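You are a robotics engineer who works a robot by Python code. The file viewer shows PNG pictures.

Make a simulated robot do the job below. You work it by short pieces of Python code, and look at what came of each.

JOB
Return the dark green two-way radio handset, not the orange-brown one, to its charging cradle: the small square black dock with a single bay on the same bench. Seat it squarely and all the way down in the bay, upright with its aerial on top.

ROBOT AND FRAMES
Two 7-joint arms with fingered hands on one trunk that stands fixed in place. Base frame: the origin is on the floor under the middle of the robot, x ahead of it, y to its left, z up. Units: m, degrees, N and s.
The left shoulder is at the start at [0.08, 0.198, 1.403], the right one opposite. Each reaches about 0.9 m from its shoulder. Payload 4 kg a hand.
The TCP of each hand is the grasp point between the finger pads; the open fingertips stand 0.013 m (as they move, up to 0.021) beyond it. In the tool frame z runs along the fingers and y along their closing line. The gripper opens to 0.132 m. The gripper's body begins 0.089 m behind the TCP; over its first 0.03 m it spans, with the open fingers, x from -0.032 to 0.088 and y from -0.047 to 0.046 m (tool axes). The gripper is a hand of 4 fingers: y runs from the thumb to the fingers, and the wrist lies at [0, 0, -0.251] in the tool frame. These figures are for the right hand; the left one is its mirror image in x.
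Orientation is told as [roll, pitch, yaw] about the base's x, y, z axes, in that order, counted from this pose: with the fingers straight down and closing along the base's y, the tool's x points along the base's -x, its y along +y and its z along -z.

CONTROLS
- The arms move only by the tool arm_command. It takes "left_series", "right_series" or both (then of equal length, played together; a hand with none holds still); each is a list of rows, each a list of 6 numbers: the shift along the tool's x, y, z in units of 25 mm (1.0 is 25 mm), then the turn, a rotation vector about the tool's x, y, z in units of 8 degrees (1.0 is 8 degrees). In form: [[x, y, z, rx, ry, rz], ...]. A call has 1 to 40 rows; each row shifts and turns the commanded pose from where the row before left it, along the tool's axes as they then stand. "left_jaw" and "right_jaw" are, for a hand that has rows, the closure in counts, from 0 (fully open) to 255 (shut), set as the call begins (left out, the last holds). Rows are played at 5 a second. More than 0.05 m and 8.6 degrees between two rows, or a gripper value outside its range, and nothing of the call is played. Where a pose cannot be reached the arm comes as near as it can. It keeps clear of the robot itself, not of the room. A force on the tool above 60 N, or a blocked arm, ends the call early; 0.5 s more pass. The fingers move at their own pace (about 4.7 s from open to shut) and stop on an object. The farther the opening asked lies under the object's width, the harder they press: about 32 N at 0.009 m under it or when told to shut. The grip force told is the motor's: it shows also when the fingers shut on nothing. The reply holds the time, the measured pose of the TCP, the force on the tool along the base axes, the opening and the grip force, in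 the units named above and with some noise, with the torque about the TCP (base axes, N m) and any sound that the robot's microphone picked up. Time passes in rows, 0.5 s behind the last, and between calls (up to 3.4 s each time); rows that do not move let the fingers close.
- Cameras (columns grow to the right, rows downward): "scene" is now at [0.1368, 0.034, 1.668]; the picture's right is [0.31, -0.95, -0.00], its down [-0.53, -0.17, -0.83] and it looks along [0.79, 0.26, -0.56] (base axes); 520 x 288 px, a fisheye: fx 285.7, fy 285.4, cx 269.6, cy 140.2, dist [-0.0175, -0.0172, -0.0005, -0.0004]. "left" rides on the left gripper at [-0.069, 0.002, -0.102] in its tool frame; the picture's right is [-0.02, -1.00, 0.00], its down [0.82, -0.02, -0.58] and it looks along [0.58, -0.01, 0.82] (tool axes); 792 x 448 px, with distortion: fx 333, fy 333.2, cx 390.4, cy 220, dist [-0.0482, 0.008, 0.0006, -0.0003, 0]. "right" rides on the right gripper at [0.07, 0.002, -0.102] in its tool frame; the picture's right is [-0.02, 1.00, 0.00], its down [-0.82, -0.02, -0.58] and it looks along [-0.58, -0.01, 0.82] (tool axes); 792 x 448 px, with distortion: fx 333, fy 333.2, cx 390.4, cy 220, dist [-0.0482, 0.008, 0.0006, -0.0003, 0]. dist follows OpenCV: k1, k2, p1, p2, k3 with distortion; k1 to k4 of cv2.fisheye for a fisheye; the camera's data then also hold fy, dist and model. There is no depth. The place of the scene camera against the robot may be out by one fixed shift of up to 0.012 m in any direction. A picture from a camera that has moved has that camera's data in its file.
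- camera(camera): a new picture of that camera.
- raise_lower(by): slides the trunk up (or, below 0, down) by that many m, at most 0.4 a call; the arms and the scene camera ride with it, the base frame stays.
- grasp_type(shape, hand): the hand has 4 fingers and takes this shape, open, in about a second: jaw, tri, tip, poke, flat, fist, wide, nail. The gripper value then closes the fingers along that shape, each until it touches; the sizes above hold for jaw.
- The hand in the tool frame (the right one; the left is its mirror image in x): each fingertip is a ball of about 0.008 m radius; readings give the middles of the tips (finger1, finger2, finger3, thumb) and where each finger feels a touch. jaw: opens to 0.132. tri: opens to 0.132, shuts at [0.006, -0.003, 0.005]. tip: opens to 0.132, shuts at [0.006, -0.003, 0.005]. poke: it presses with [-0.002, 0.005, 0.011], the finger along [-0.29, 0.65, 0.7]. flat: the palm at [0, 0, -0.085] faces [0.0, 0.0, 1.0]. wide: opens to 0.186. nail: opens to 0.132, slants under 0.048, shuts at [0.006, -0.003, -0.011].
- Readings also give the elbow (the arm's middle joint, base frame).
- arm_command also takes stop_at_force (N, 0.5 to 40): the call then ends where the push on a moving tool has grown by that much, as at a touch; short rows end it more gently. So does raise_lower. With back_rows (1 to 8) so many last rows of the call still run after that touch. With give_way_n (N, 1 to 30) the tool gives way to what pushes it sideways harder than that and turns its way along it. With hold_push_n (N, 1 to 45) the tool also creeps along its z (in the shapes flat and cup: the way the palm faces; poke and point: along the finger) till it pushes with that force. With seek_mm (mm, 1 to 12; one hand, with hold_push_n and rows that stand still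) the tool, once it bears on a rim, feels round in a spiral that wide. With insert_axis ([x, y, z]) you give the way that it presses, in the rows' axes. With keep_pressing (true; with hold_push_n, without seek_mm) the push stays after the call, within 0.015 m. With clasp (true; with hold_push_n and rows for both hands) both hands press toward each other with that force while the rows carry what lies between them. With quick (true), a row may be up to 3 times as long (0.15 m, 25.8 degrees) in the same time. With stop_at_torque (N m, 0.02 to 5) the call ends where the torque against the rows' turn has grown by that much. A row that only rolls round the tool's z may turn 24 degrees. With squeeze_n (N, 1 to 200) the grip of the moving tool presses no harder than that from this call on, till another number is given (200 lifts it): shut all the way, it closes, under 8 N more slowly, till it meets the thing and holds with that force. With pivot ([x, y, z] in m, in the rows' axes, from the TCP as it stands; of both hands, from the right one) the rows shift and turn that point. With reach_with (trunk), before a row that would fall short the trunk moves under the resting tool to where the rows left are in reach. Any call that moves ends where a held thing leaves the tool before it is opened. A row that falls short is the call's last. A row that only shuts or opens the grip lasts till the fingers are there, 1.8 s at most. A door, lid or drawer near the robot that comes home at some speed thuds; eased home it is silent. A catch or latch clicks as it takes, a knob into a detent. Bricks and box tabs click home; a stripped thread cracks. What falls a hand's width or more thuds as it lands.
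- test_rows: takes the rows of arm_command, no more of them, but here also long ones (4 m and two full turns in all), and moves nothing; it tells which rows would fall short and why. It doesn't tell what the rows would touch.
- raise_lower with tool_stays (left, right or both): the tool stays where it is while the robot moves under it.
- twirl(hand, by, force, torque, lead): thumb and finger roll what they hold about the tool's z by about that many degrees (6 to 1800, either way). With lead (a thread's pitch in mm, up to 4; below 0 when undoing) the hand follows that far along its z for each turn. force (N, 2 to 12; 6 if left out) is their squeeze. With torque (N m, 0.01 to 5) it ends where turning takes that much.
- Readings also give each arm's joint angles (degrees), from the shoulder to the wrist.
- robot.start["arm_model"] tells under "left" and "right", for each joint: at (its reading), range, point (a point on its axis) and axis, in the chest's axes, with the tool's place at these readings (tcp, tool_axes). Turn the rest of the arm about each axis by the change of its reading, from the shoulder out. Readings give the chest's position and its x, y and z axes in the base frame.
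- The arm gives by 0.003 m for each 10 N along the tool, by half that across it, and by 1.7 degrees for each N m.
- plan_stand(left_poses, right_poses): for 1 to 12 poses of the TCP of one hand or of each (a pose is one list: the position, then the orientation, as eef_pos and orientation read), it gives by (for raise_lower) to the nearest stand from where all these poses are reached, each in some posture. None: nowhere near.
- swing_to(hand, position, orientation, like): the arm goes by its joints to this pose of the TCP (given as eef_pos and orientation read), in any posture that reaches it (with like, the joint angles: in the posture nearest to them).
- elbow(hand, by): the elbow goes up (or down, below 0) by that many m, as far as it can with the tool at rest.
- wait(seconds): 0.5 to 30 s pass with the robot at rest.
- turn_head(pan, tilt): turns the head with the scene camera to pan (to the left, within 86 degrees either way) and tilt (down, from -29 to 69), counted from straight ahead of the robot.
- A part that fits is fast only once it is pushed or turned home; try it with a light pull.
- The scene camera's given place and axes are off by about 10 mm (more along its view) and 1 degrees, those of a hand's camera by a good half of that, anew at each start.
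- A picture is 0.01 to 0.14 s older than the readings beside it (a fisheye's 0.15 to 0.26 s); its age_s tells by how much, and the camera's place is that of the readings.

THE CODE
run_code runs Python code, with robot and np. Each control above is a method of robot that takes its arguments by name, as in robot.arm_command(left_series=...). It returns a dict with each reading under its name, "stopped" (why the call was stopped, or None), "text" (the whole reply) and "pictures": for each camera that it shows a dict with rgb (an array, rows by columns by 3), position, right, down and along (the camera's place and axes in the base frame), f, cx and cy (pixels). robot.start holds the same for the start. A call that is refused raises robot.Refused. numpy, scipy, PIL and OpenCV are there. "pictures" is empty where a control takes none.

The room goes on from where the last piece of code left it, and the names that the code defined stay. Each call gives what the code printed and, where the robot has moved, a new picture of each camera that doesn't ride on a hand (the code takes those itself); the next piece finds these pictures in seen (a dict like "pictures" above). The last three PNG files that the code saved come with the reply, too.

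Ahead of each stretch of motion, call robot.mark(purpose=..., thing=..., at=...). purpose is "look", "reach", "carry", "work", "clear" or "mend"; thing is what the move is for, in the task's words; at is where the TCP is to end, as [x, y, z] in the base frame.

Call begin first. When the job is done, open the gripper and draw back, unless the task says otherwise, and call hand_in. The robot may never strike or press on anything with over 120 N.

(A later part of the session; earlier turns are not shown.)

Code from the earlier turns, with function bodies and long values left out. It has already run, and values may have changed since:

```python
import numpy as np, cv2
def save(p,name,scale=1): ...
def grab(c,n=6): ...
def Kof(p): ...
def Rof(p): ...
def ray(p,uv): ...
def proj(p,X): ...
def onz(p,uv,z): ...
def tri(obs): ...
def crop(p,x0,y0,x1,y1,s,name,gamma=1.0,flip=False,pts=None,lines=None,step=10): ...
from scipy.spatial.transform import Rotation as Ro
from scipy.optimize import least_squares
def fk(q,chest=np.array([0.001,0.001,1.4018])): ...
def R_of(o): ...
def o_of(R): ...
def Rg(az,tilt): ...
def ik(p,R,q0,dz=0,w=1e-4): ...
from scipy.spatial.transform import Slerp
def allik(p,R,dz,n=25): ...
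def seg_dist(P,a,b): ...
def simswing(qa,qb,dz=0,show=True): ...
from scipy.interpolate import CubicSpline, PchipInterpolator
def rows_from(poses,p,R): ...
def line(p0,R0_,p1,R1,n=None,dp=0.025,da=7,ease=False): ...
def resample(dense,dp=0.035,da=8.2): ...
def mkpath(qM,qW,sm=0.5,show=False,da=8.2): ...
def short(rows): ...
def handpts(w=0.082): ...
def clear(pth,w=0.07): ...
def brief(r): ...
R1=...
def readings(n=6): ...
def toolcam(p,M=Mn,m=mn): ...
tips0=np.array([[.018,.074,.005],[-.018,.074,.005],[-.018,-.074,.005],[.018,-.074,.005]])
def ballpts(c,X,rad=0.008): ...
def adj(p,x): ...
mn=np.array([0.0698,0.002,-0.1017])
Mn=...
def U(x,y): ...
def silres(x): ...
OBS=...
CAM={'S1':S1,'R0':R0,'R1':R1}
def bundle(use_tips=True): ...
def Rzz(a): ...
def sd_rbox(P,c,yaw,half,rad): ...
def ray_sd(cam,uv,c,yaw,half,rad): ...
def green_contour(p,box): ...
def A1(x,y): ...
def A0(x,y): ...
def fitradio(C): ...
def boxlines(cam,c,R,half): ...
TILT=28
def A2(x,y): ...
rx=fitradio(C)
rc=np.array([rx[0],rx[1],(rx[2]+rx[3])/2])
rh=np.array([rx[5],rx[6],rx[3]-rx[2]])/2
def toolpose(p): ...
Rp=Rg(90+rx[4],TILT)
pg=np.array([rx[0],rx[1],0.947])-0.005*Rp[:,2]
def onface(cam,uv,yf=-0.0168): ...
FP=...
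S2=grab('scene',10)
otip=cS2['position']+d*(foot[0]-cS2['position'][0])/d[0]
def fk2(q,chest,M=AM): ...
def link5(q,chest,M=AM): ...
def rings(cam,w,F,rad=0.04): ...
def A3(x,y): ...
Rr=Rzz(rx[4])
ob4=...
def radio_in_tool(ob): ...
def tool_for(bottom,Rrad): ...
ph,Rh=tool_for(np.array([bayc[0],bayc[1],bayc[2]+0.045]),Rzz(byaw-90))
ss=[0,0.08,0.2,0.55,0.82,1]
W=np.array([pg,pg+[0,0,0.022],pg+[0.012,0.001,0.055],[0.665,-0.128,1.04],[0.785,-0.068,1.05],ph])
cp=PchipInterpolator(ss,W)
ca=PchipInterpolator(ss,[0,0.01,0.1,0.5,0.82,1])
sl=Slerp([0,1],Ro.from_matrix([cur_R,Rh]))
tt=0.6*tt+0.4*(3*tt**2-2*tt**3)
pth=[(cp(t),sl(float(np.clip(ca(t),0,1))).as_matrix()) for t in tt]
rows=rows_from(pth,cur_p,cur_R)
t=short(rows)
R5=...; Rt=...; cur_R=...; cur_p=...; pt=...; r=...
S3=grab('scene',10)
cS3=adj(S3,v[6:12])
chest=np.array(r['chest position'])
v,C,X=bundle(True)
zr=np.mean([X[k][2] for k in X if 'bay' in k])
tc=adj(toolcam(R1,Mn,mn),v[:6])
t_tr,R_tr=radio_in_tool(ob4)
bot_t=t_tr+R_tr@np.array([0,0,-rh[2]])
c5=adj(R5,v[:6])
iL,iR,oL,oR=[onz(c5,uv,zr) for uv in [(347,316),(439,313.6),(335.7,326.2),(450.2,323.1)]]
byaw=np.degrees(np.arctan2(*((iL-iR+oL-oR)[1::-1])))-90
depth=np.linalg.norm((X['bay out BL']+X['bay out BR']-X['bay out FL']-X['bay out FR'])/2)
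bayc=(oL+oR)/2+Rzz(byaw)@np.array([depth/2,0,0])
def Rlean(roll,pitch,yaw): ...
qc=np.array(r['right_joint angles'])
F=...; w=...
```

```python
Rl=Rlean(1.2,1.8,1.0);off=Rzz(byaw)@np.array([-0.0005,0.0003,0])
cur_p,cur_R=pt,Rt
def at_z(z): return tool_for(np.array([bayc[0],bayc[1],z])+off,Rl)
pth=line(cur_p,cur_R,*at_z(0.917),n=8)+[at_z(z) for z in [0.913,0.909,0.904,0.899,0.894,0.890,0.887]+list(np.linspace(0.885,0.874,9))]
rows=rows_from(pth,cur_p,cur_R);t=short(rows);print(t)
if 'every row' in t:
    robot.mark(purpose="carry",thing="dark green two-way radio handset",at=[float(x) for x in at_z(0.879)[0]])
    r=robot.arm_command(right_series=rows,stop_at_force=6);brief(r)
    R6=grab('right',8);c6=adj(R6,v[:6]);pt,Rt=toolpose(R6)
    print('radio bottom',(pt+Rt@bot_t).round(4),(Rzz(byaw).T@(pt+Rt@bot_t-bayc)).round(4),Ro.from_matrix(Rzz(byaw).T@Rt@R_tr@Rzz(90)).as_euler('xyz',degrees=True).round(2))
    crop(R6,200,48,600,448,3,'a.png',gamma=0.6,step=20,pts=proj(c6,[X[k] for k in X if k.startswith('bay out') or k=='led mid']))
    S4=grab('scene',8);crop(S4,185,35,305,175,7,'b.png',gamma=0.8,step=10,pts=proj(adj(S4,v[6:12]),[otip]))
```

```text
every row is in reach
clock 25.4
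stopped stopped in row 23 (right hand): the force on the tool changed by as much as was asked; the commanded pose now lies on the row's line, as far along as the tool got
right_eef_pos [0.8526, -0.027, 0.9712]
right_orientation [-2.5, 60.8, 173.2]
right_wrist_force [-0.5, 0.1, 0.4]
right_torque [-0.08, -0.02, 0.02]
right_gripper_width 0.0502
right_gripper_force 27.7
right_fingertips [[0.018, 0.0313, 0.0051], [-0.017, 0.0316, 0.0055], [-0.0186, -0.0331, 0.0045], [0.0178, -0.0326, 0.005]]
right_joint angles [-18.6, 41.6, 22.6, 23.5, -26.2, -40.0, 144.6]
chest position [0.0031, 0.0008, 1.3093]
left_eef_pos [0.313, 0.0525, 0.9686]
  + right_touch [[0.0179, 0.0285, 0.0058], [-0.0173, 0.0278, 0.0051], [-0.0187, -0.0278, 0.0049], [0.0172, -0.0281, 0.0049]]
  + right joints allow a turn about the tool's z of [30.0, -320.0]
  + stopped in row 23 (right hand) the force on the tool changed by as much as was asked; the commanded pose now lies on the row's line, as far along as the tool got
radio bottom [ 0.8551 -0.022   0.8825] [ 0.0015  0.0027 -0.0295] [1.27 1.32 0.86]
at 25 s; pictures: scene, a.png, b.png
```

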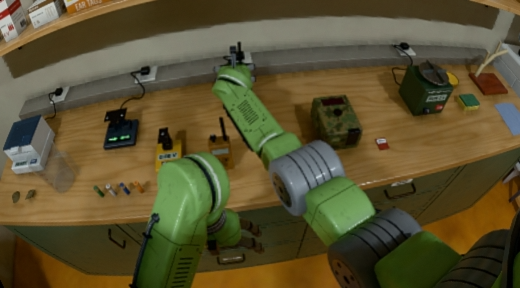

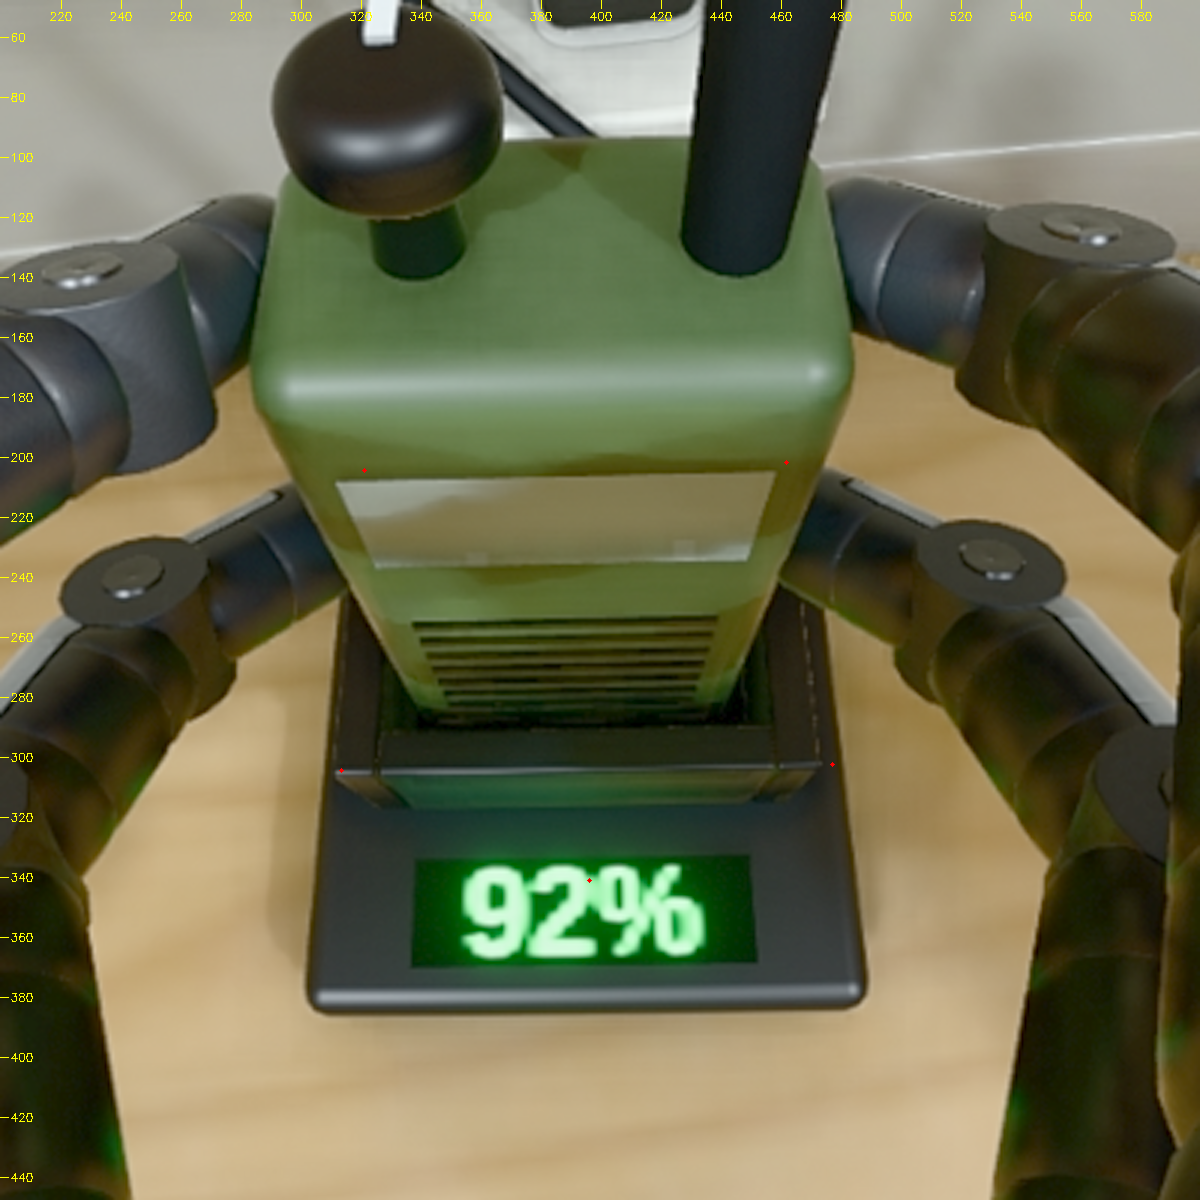

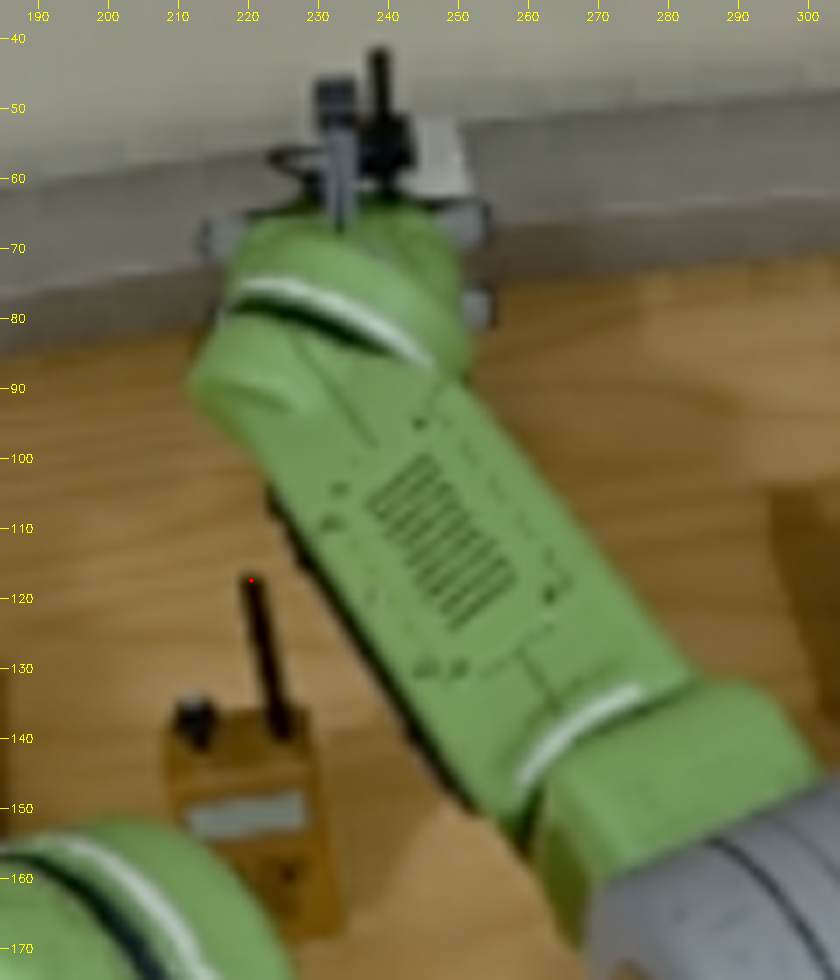

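```python
cur_p,cur_R=pt,Rt
b0=pt+Rt@bot_t
Rq=Rlean(0.7,0.7,0.6)
pth=line(cur_p,cur_R,*tool_for(b0-[0,0,0.003],Rq),n=4)
rows=rows_from(pth,cur_p,cur_R)+[[0]*6]*2
robot.mark(purpose="work",thing="dark green two-way radio handset in the cradle's bay",at=[float(x) for x in pth[-1][0]])
r=robot.arm_command(right_series=rows,stop_at_force=16);brief(r)
R7=grab('right',8);c7=adj(R7,v[:6]);pt,Rt=toolpose(R7)
print('radio bottom',(pt+Rt@bot_t).round(4),(Rzz(byaw).T@(pt+Rt@bot_t-bayc)).round(4),Ro.from_matrix(Rzz(byaw).T@Rt@R_tr@Rzz(90)).as_euler('xyz',degrees=True).round(2))
crop(R6,290,190,500,395,5,'a.png',gamma=0.55,step=10)
crop(R7,290,190,500,395,5,'b.png',gamma=0.55,step=10)
```

```text
clock 26.8
stopped None
right_eef_pos [0.8519, -0.0267, 0.9707]
right_orientation [-1.5, 61.4, 173.8]
right_wrist_force [0.2, 1.3, 3.3]
right_torque [-0.09, -0.1, 0.05]
right_gripper_width 0.0502
right_gripper_force 27.7
right_fingertips [[0.018, 0.0313, 0.0051], [-0.017, 0.0316, 0.0055], [-0.0186, -0.0331, 0.0045], [0.0178, -0.0326, 0.005]]
right_joint angles [-18.9, 41.7, 21.7, 24.1, -28.1, -39.7, 145.9]
chest position [0.0023, 0.0003, 1.3106]
left_eef_pos [0.3127, 0.0542, 0.9683]
  + left_mean force [0.43, -0.09, -0.36]
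  + right_mean force [-0.15, 0.39, 2.96]
  + right_touch [[0.0176, 0.028, 0.0043], [-0.0175, 0.0278, 0.0058], [-0.0176, -0.0282, 0.0048], [0.0173, -0.0276, 0.0052]]
  + right joints allow a turn about the tool's z of [30.0, -330.0]
radio bottom [ 0.8564 -0.0232  0.883 ] [ 0.003   0.0017 -0.029 ] [0.95 0.62 0.61]
at 27 s; pictures: scene, a.png, b.png
```

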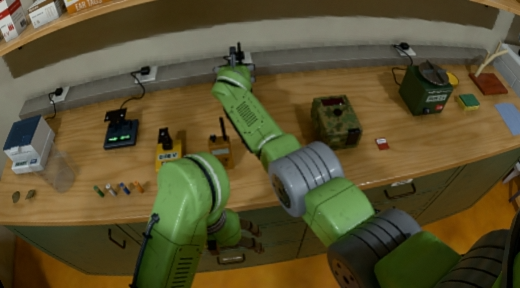

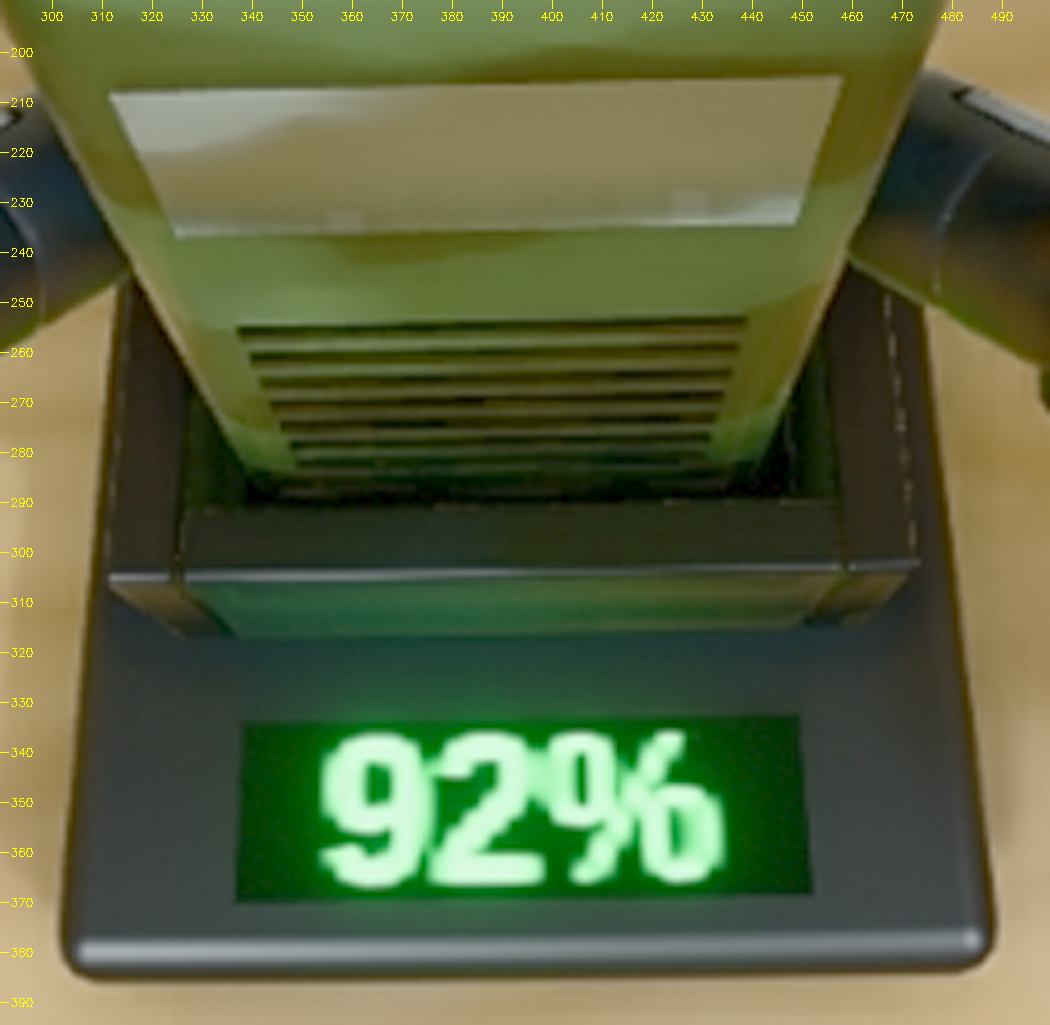

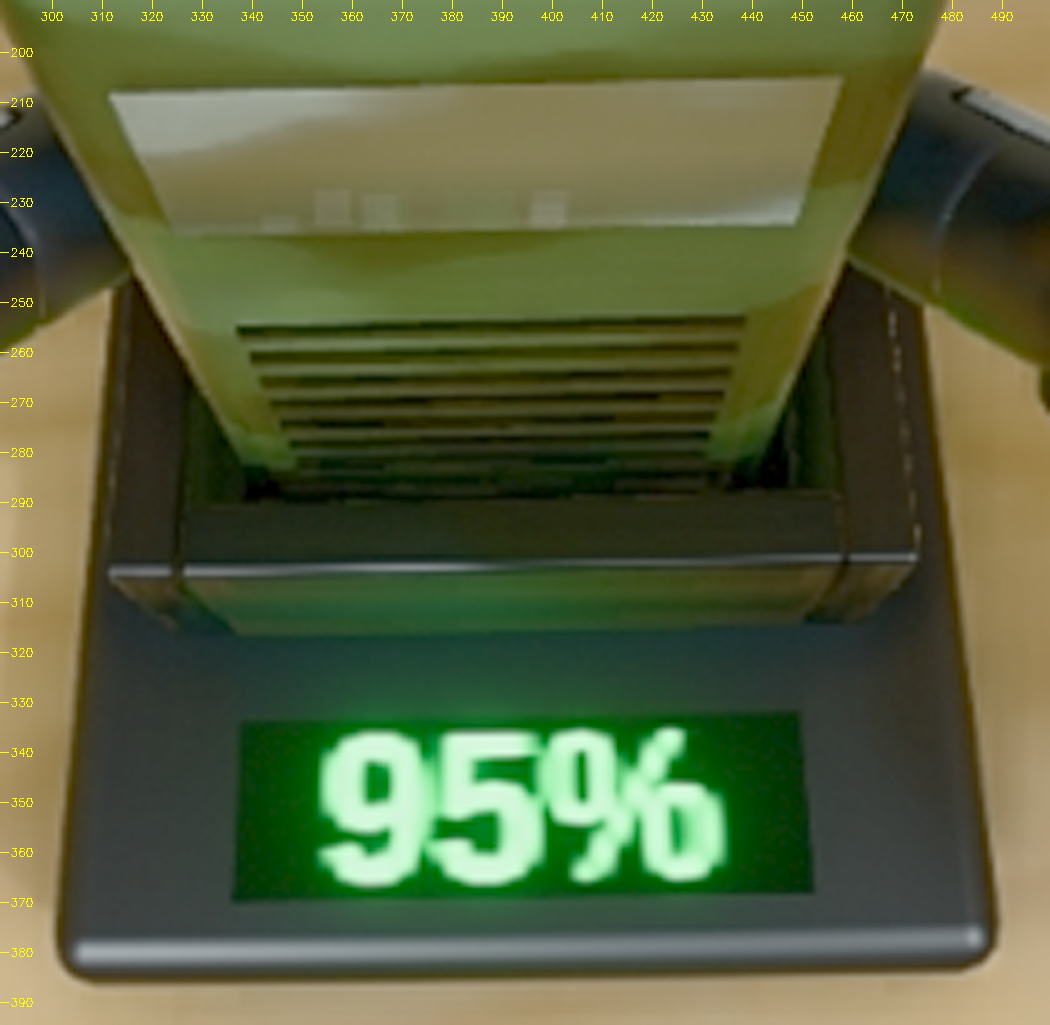

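```python
print('base top',tri([(C['R1'],(487.5,92)),(C['R0'],(485,394.5)),(C['R5'],(444,330.5))]))
cur_p,cur_R=pt-[0,0,0.002],Rt
hdir=Rzz(byaw)[:,0]
pe=np.array([0.745,-0.125,1.085]);Re=Rg(36,TILT)
ss=[0,0.35,0.65,1]
W=np.array([cur_p,cur_p-0.04*hdir+[0,0,0.055],[0.777,-0.052,1.068],pe])
cp=PchipInterpolator(ss,W);ca=PchipInterpolator(ss,[0,0.08,0.48,1]);sl=Slerp([0,1],Ro.from_matrix([cur_R,Re]))
tt=np.linspace(0,1,13)[1:];tt=0.6*tt+0.4*(3*tt**2-2*tt**3)
pth=[(cp(t),sl(float(np.clip(ca(t),0,1))).as_matrix()) for t in tt]
q=np.array(r['right_joint angles']);rcd=pt+Rt@t_tr;Rrd=Rt@R_tr
tipsO=tips0*[1,0.054/0.074,1];okk=True
for p_,R_ in pth:
    q,e=ik(p_,R_,q,-0.092);pts,ax,_=fk2(q,np.array([0.001,0.001,1.3098]))
    d1=min(seg_dist(otip[None],pts[4],pts[5])[0],seg_dist(otip[None],pts[5],p_)[0])
    d2=sd_rbox(p_+tipsO@R_.T,rcd,byaw-90,rh,0.004).min()-0.008
    d3=seg_dist(p_+tipsO@R_.T,rcd+Rrd@[0.017,0.002,0.055],rcd+Rrd@[0.017,0.002,0.136]).min()-0.013
    print(p_.round(3),round(e,4),round(d1,3),round(d2,3),round(d3,3));okk&=d1>0.057 and d2>0.012 and d3>0.012
rows=rows_from(pth,cur_p,cur_R);t=short(rows);print(t)
if okk and 'every row' in t:
    robot.mark(purpose="clear",thing="dark green two-way radio handset",at=[float(x) for x in pe])
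    r=robot.arm_command(right_series=[[0]*6]*2,right_jaw=78);brief(r)
    R8=grab('right',4);crop(R8,200,48,600,448,2,'c.png',gamma=0.6,step=20)
    if r['right_gripper_width']>0.075:
        r=robot.arm_command(right_series=rows,right_jaw=0);brief(r)
        cur_p,cur_R=pth[-1]
        R9=grab('right',8);crop(R9,0,0,792,448,2,'a.png',gamma=0.7,step=40)
        S5=grab('scene',8);save(S5,'b.png',3)
```

```text
base top (array([ 0.82432721, -0.06049944,  0.88164329]), [array([-1.2,  0.5]), array([0.1, 0.4]), array([ 0.2, -1.7])])
[ 0.847 -0.023  0.978] 0.0 0.063 0.018 0.023
[ 0.839 -0.022  0.99 ] 0.0 0.068 0.019 0.023
[ 0.83  -0.021  1.003] 0.0 0.078 0.023 0.025
[ 0.819 -0.021  1.017] 0.0 0.089 0.029 0.03
[ 0.808 -0.022  1.032] 0.0 0.099 0.041 0.038
[ 0.795 -0.031  1.049] 0.0 0.12 0.06 0.049
[ 0.783 -0.045  1.063] 0.0 0.144 0.079 0.061
[ 0.772 -0.059  1.071] 0.0 0.164 0.094 0.073
[ 0.763 -0.075  1.078] 0.0 0.182 0.109 0.087
[ 0.756 -0.093  1.082] 0.0 0.199 0.124 0.102
[ 0.75  -0.11   1.084] 0.0 0.213 0.135 0.115
[ 0.745 -0.125  1.085] 0.0 0.223 0.144 0.127
every row is in reach
clock 29.4
stopped None
right_eef_pos [0.852, -0.027, 0.9707]
right_orientation [-1.4, 61.3, 173.9]
right_wrist_force [0.0, 0.4, 0.5]
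right_torque [-0.02, 0.0, 0.01]
right_gripper_width 0.0883
right_gripper_force 0.1
right_fingertips [[0.0187, 0.053, 0.006], [-0.0174, 0.0544, 0.0051], [-0.0179, -0.0527, 0.0051], [0.0186, -0.0533, 0.0054]]
right_joint angles [-18.9, 41.4, 22.1, 24.2, -27.8, -40.0, 145.7]
chest position [0.0044, 0.0001, 1.3101]
left_eef_pos [0.313, 0.054, 0.9682]
  + left_mean force [0.0, -0.04, -0.06]
  + right_mean force [-0.17, 0.19, 0.17]
  + right joints allow a turn about the tool's z of [30.0, -320.0]
clock 32.9
stopped None
right_eef_pos [0.7435, -0.1267, 1.0836]
right_orientation [0.3, 61.8, -144.0]
right_wrist_force [0.3, 0.1, -0.1]
right_torque [-0.02, 0.01, 0.01]
right_gripper_width 0.1316
right_gripper_force 0.0
right_fingertips [[0.0182, 0.0742, 0.0047], [-0.0187, 0.0735, 0.0054], [-0.0179, -0.0743, 0.0061], [0.0187, -0.0747, 0.0041]]
right_joint angles [6.9, 7.0, 61.9, 44.2, 62.7, -77.5, 68.6]
chest position [0.0018, -0.0004, 1.31]
left_eef_pos [0.3141, 0.0523, 0.9687]
  + right joints allow a turn about the tool's z of [120.0, -250.0]
at 33 s; pictures: scene, c.png, a.png, b.png
```

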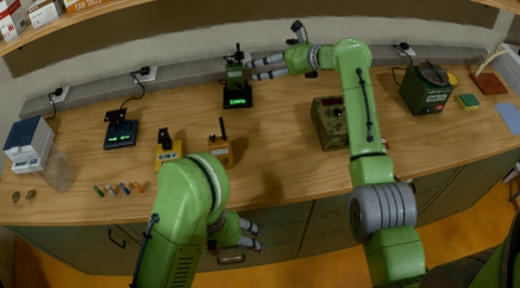

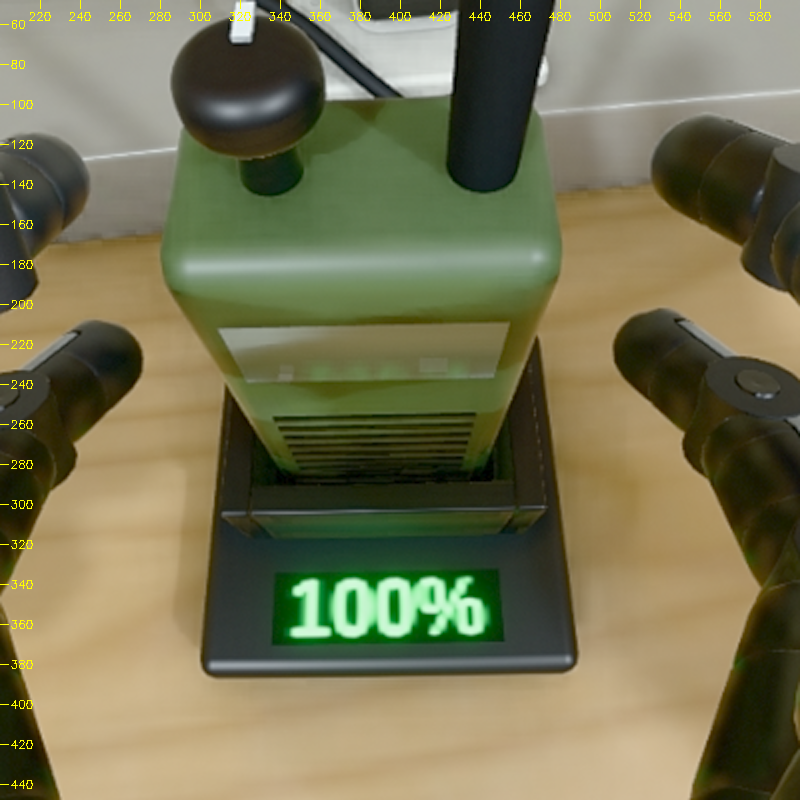

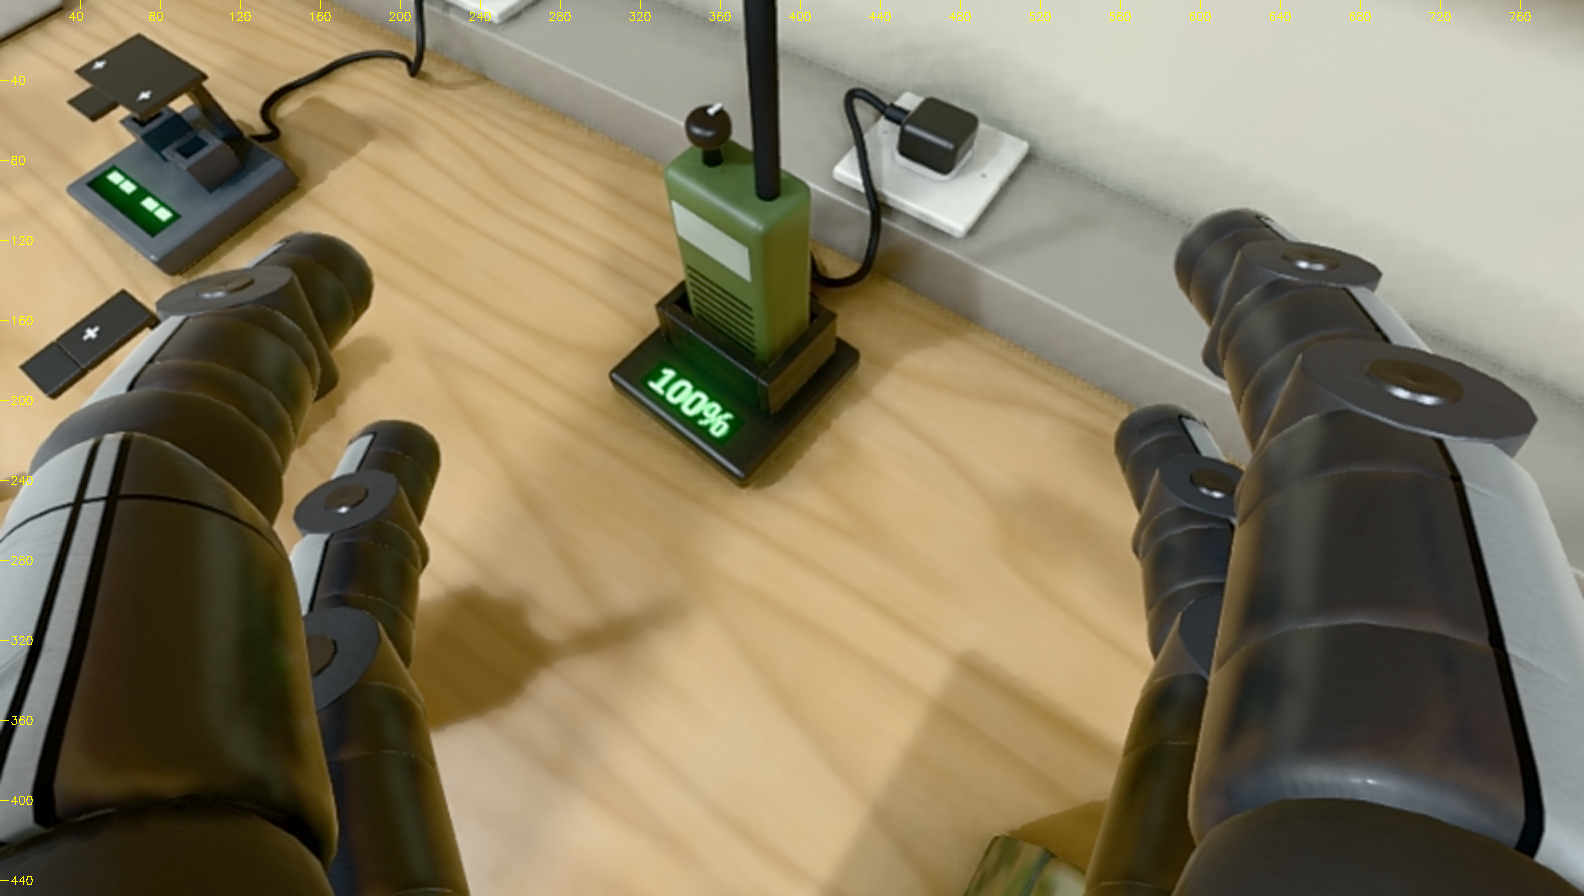

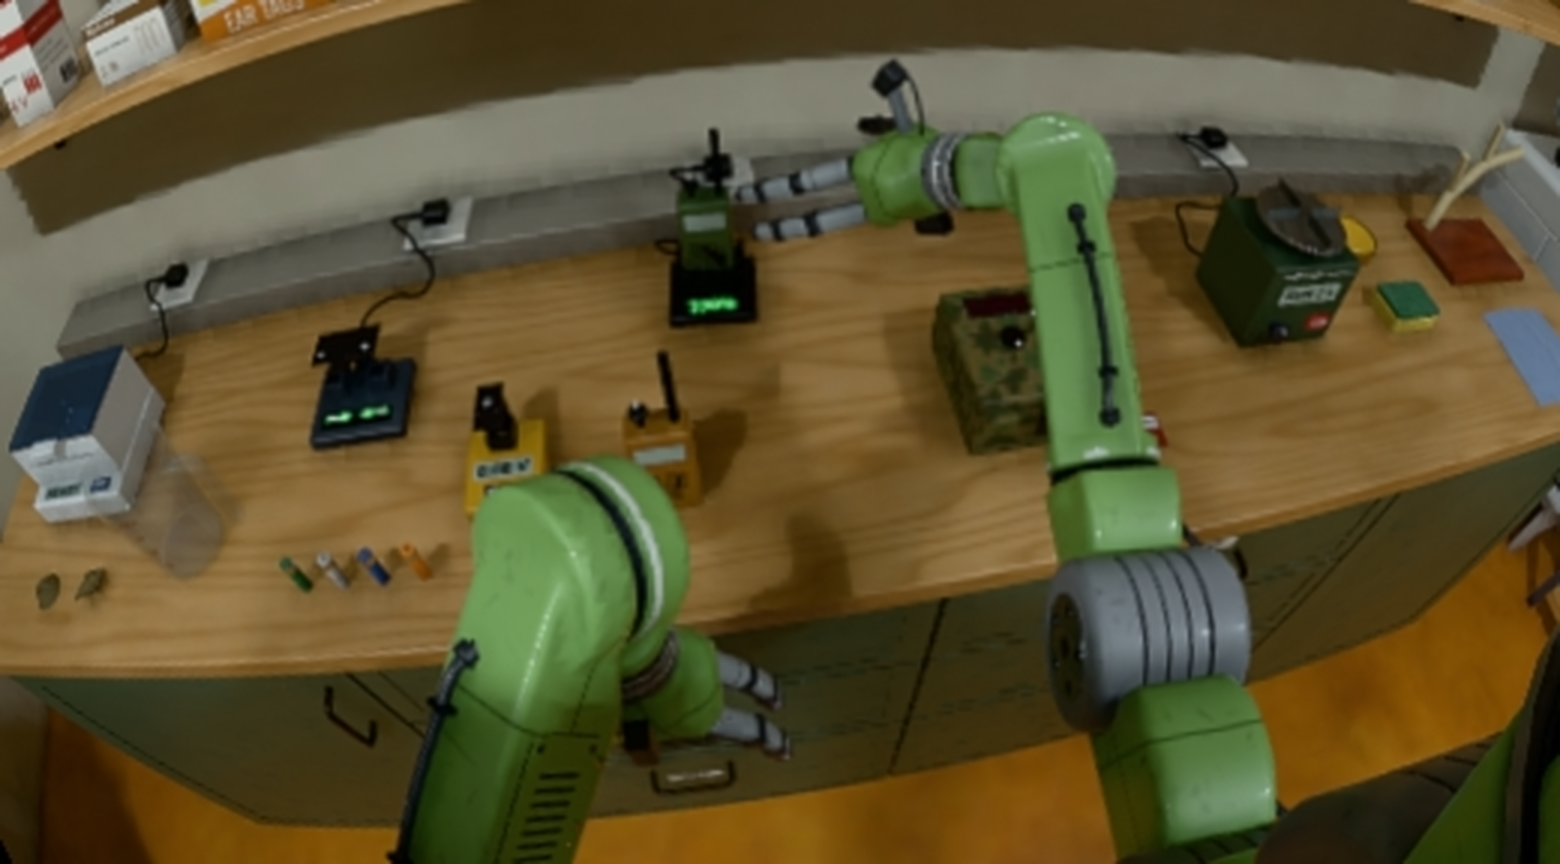

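```python
c9=adj(R9,v[:6]);cc=np.array([bayc[0],bayc[1],0.8816+rh[2]]);Rs=Rzz(byaw-90)
crop(R9,295,40,440,250,5,'a.png',gamma=0.6,lines=boxlines(c9,cc,Rs,rh),pts=proj(c9,[cc+Rs@x for x in FP.values()]+[X[k] for k in X if k.startswith('bay out')]))
pt,Rt=toolpose(R9)
print('nearest fingertip to aerial',seg_dist(pt+tips0@Rt.T,cc+Rs@[0.017,0.002,0.055],cc+Rs@[0.017,0.002,0.136]).min().round(3))
print('orange radio patch change',np.abs(S5['rgb'][112:150,205:235].astype(float)-S2['rgb'][112:150,205:235]).mean().round(1))
```

```text
nearest fingertip to aerial 0.145
orange radio patch change 8.6
at 33 s; pictures: a.png
```

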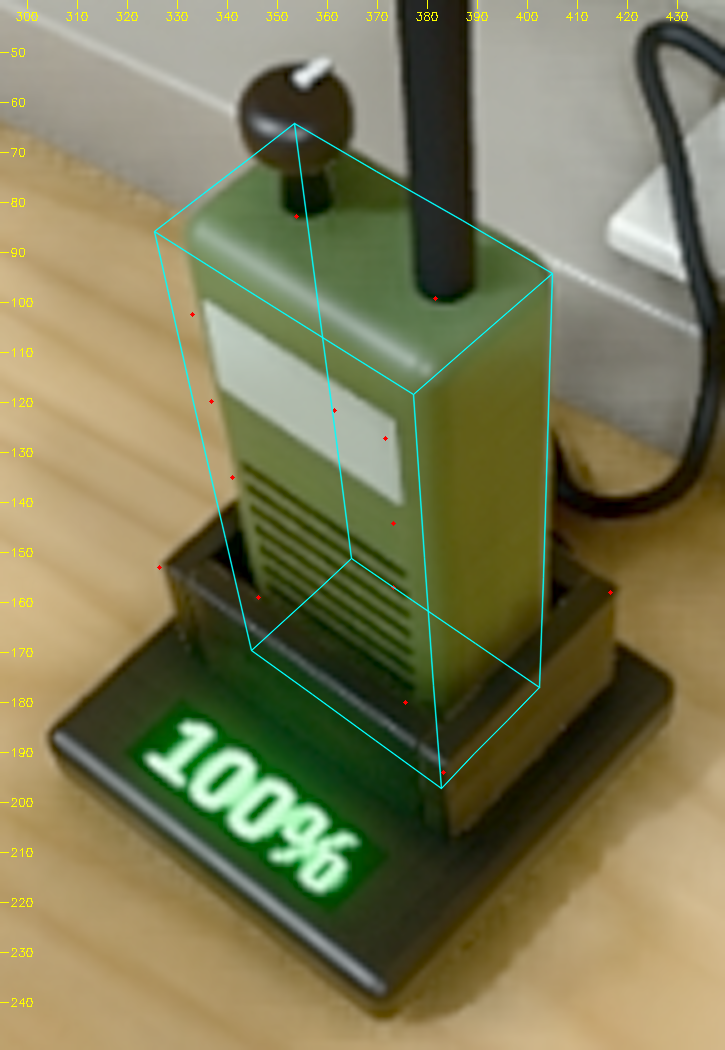

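Request:
hand_in()

```text
Handed in.
```

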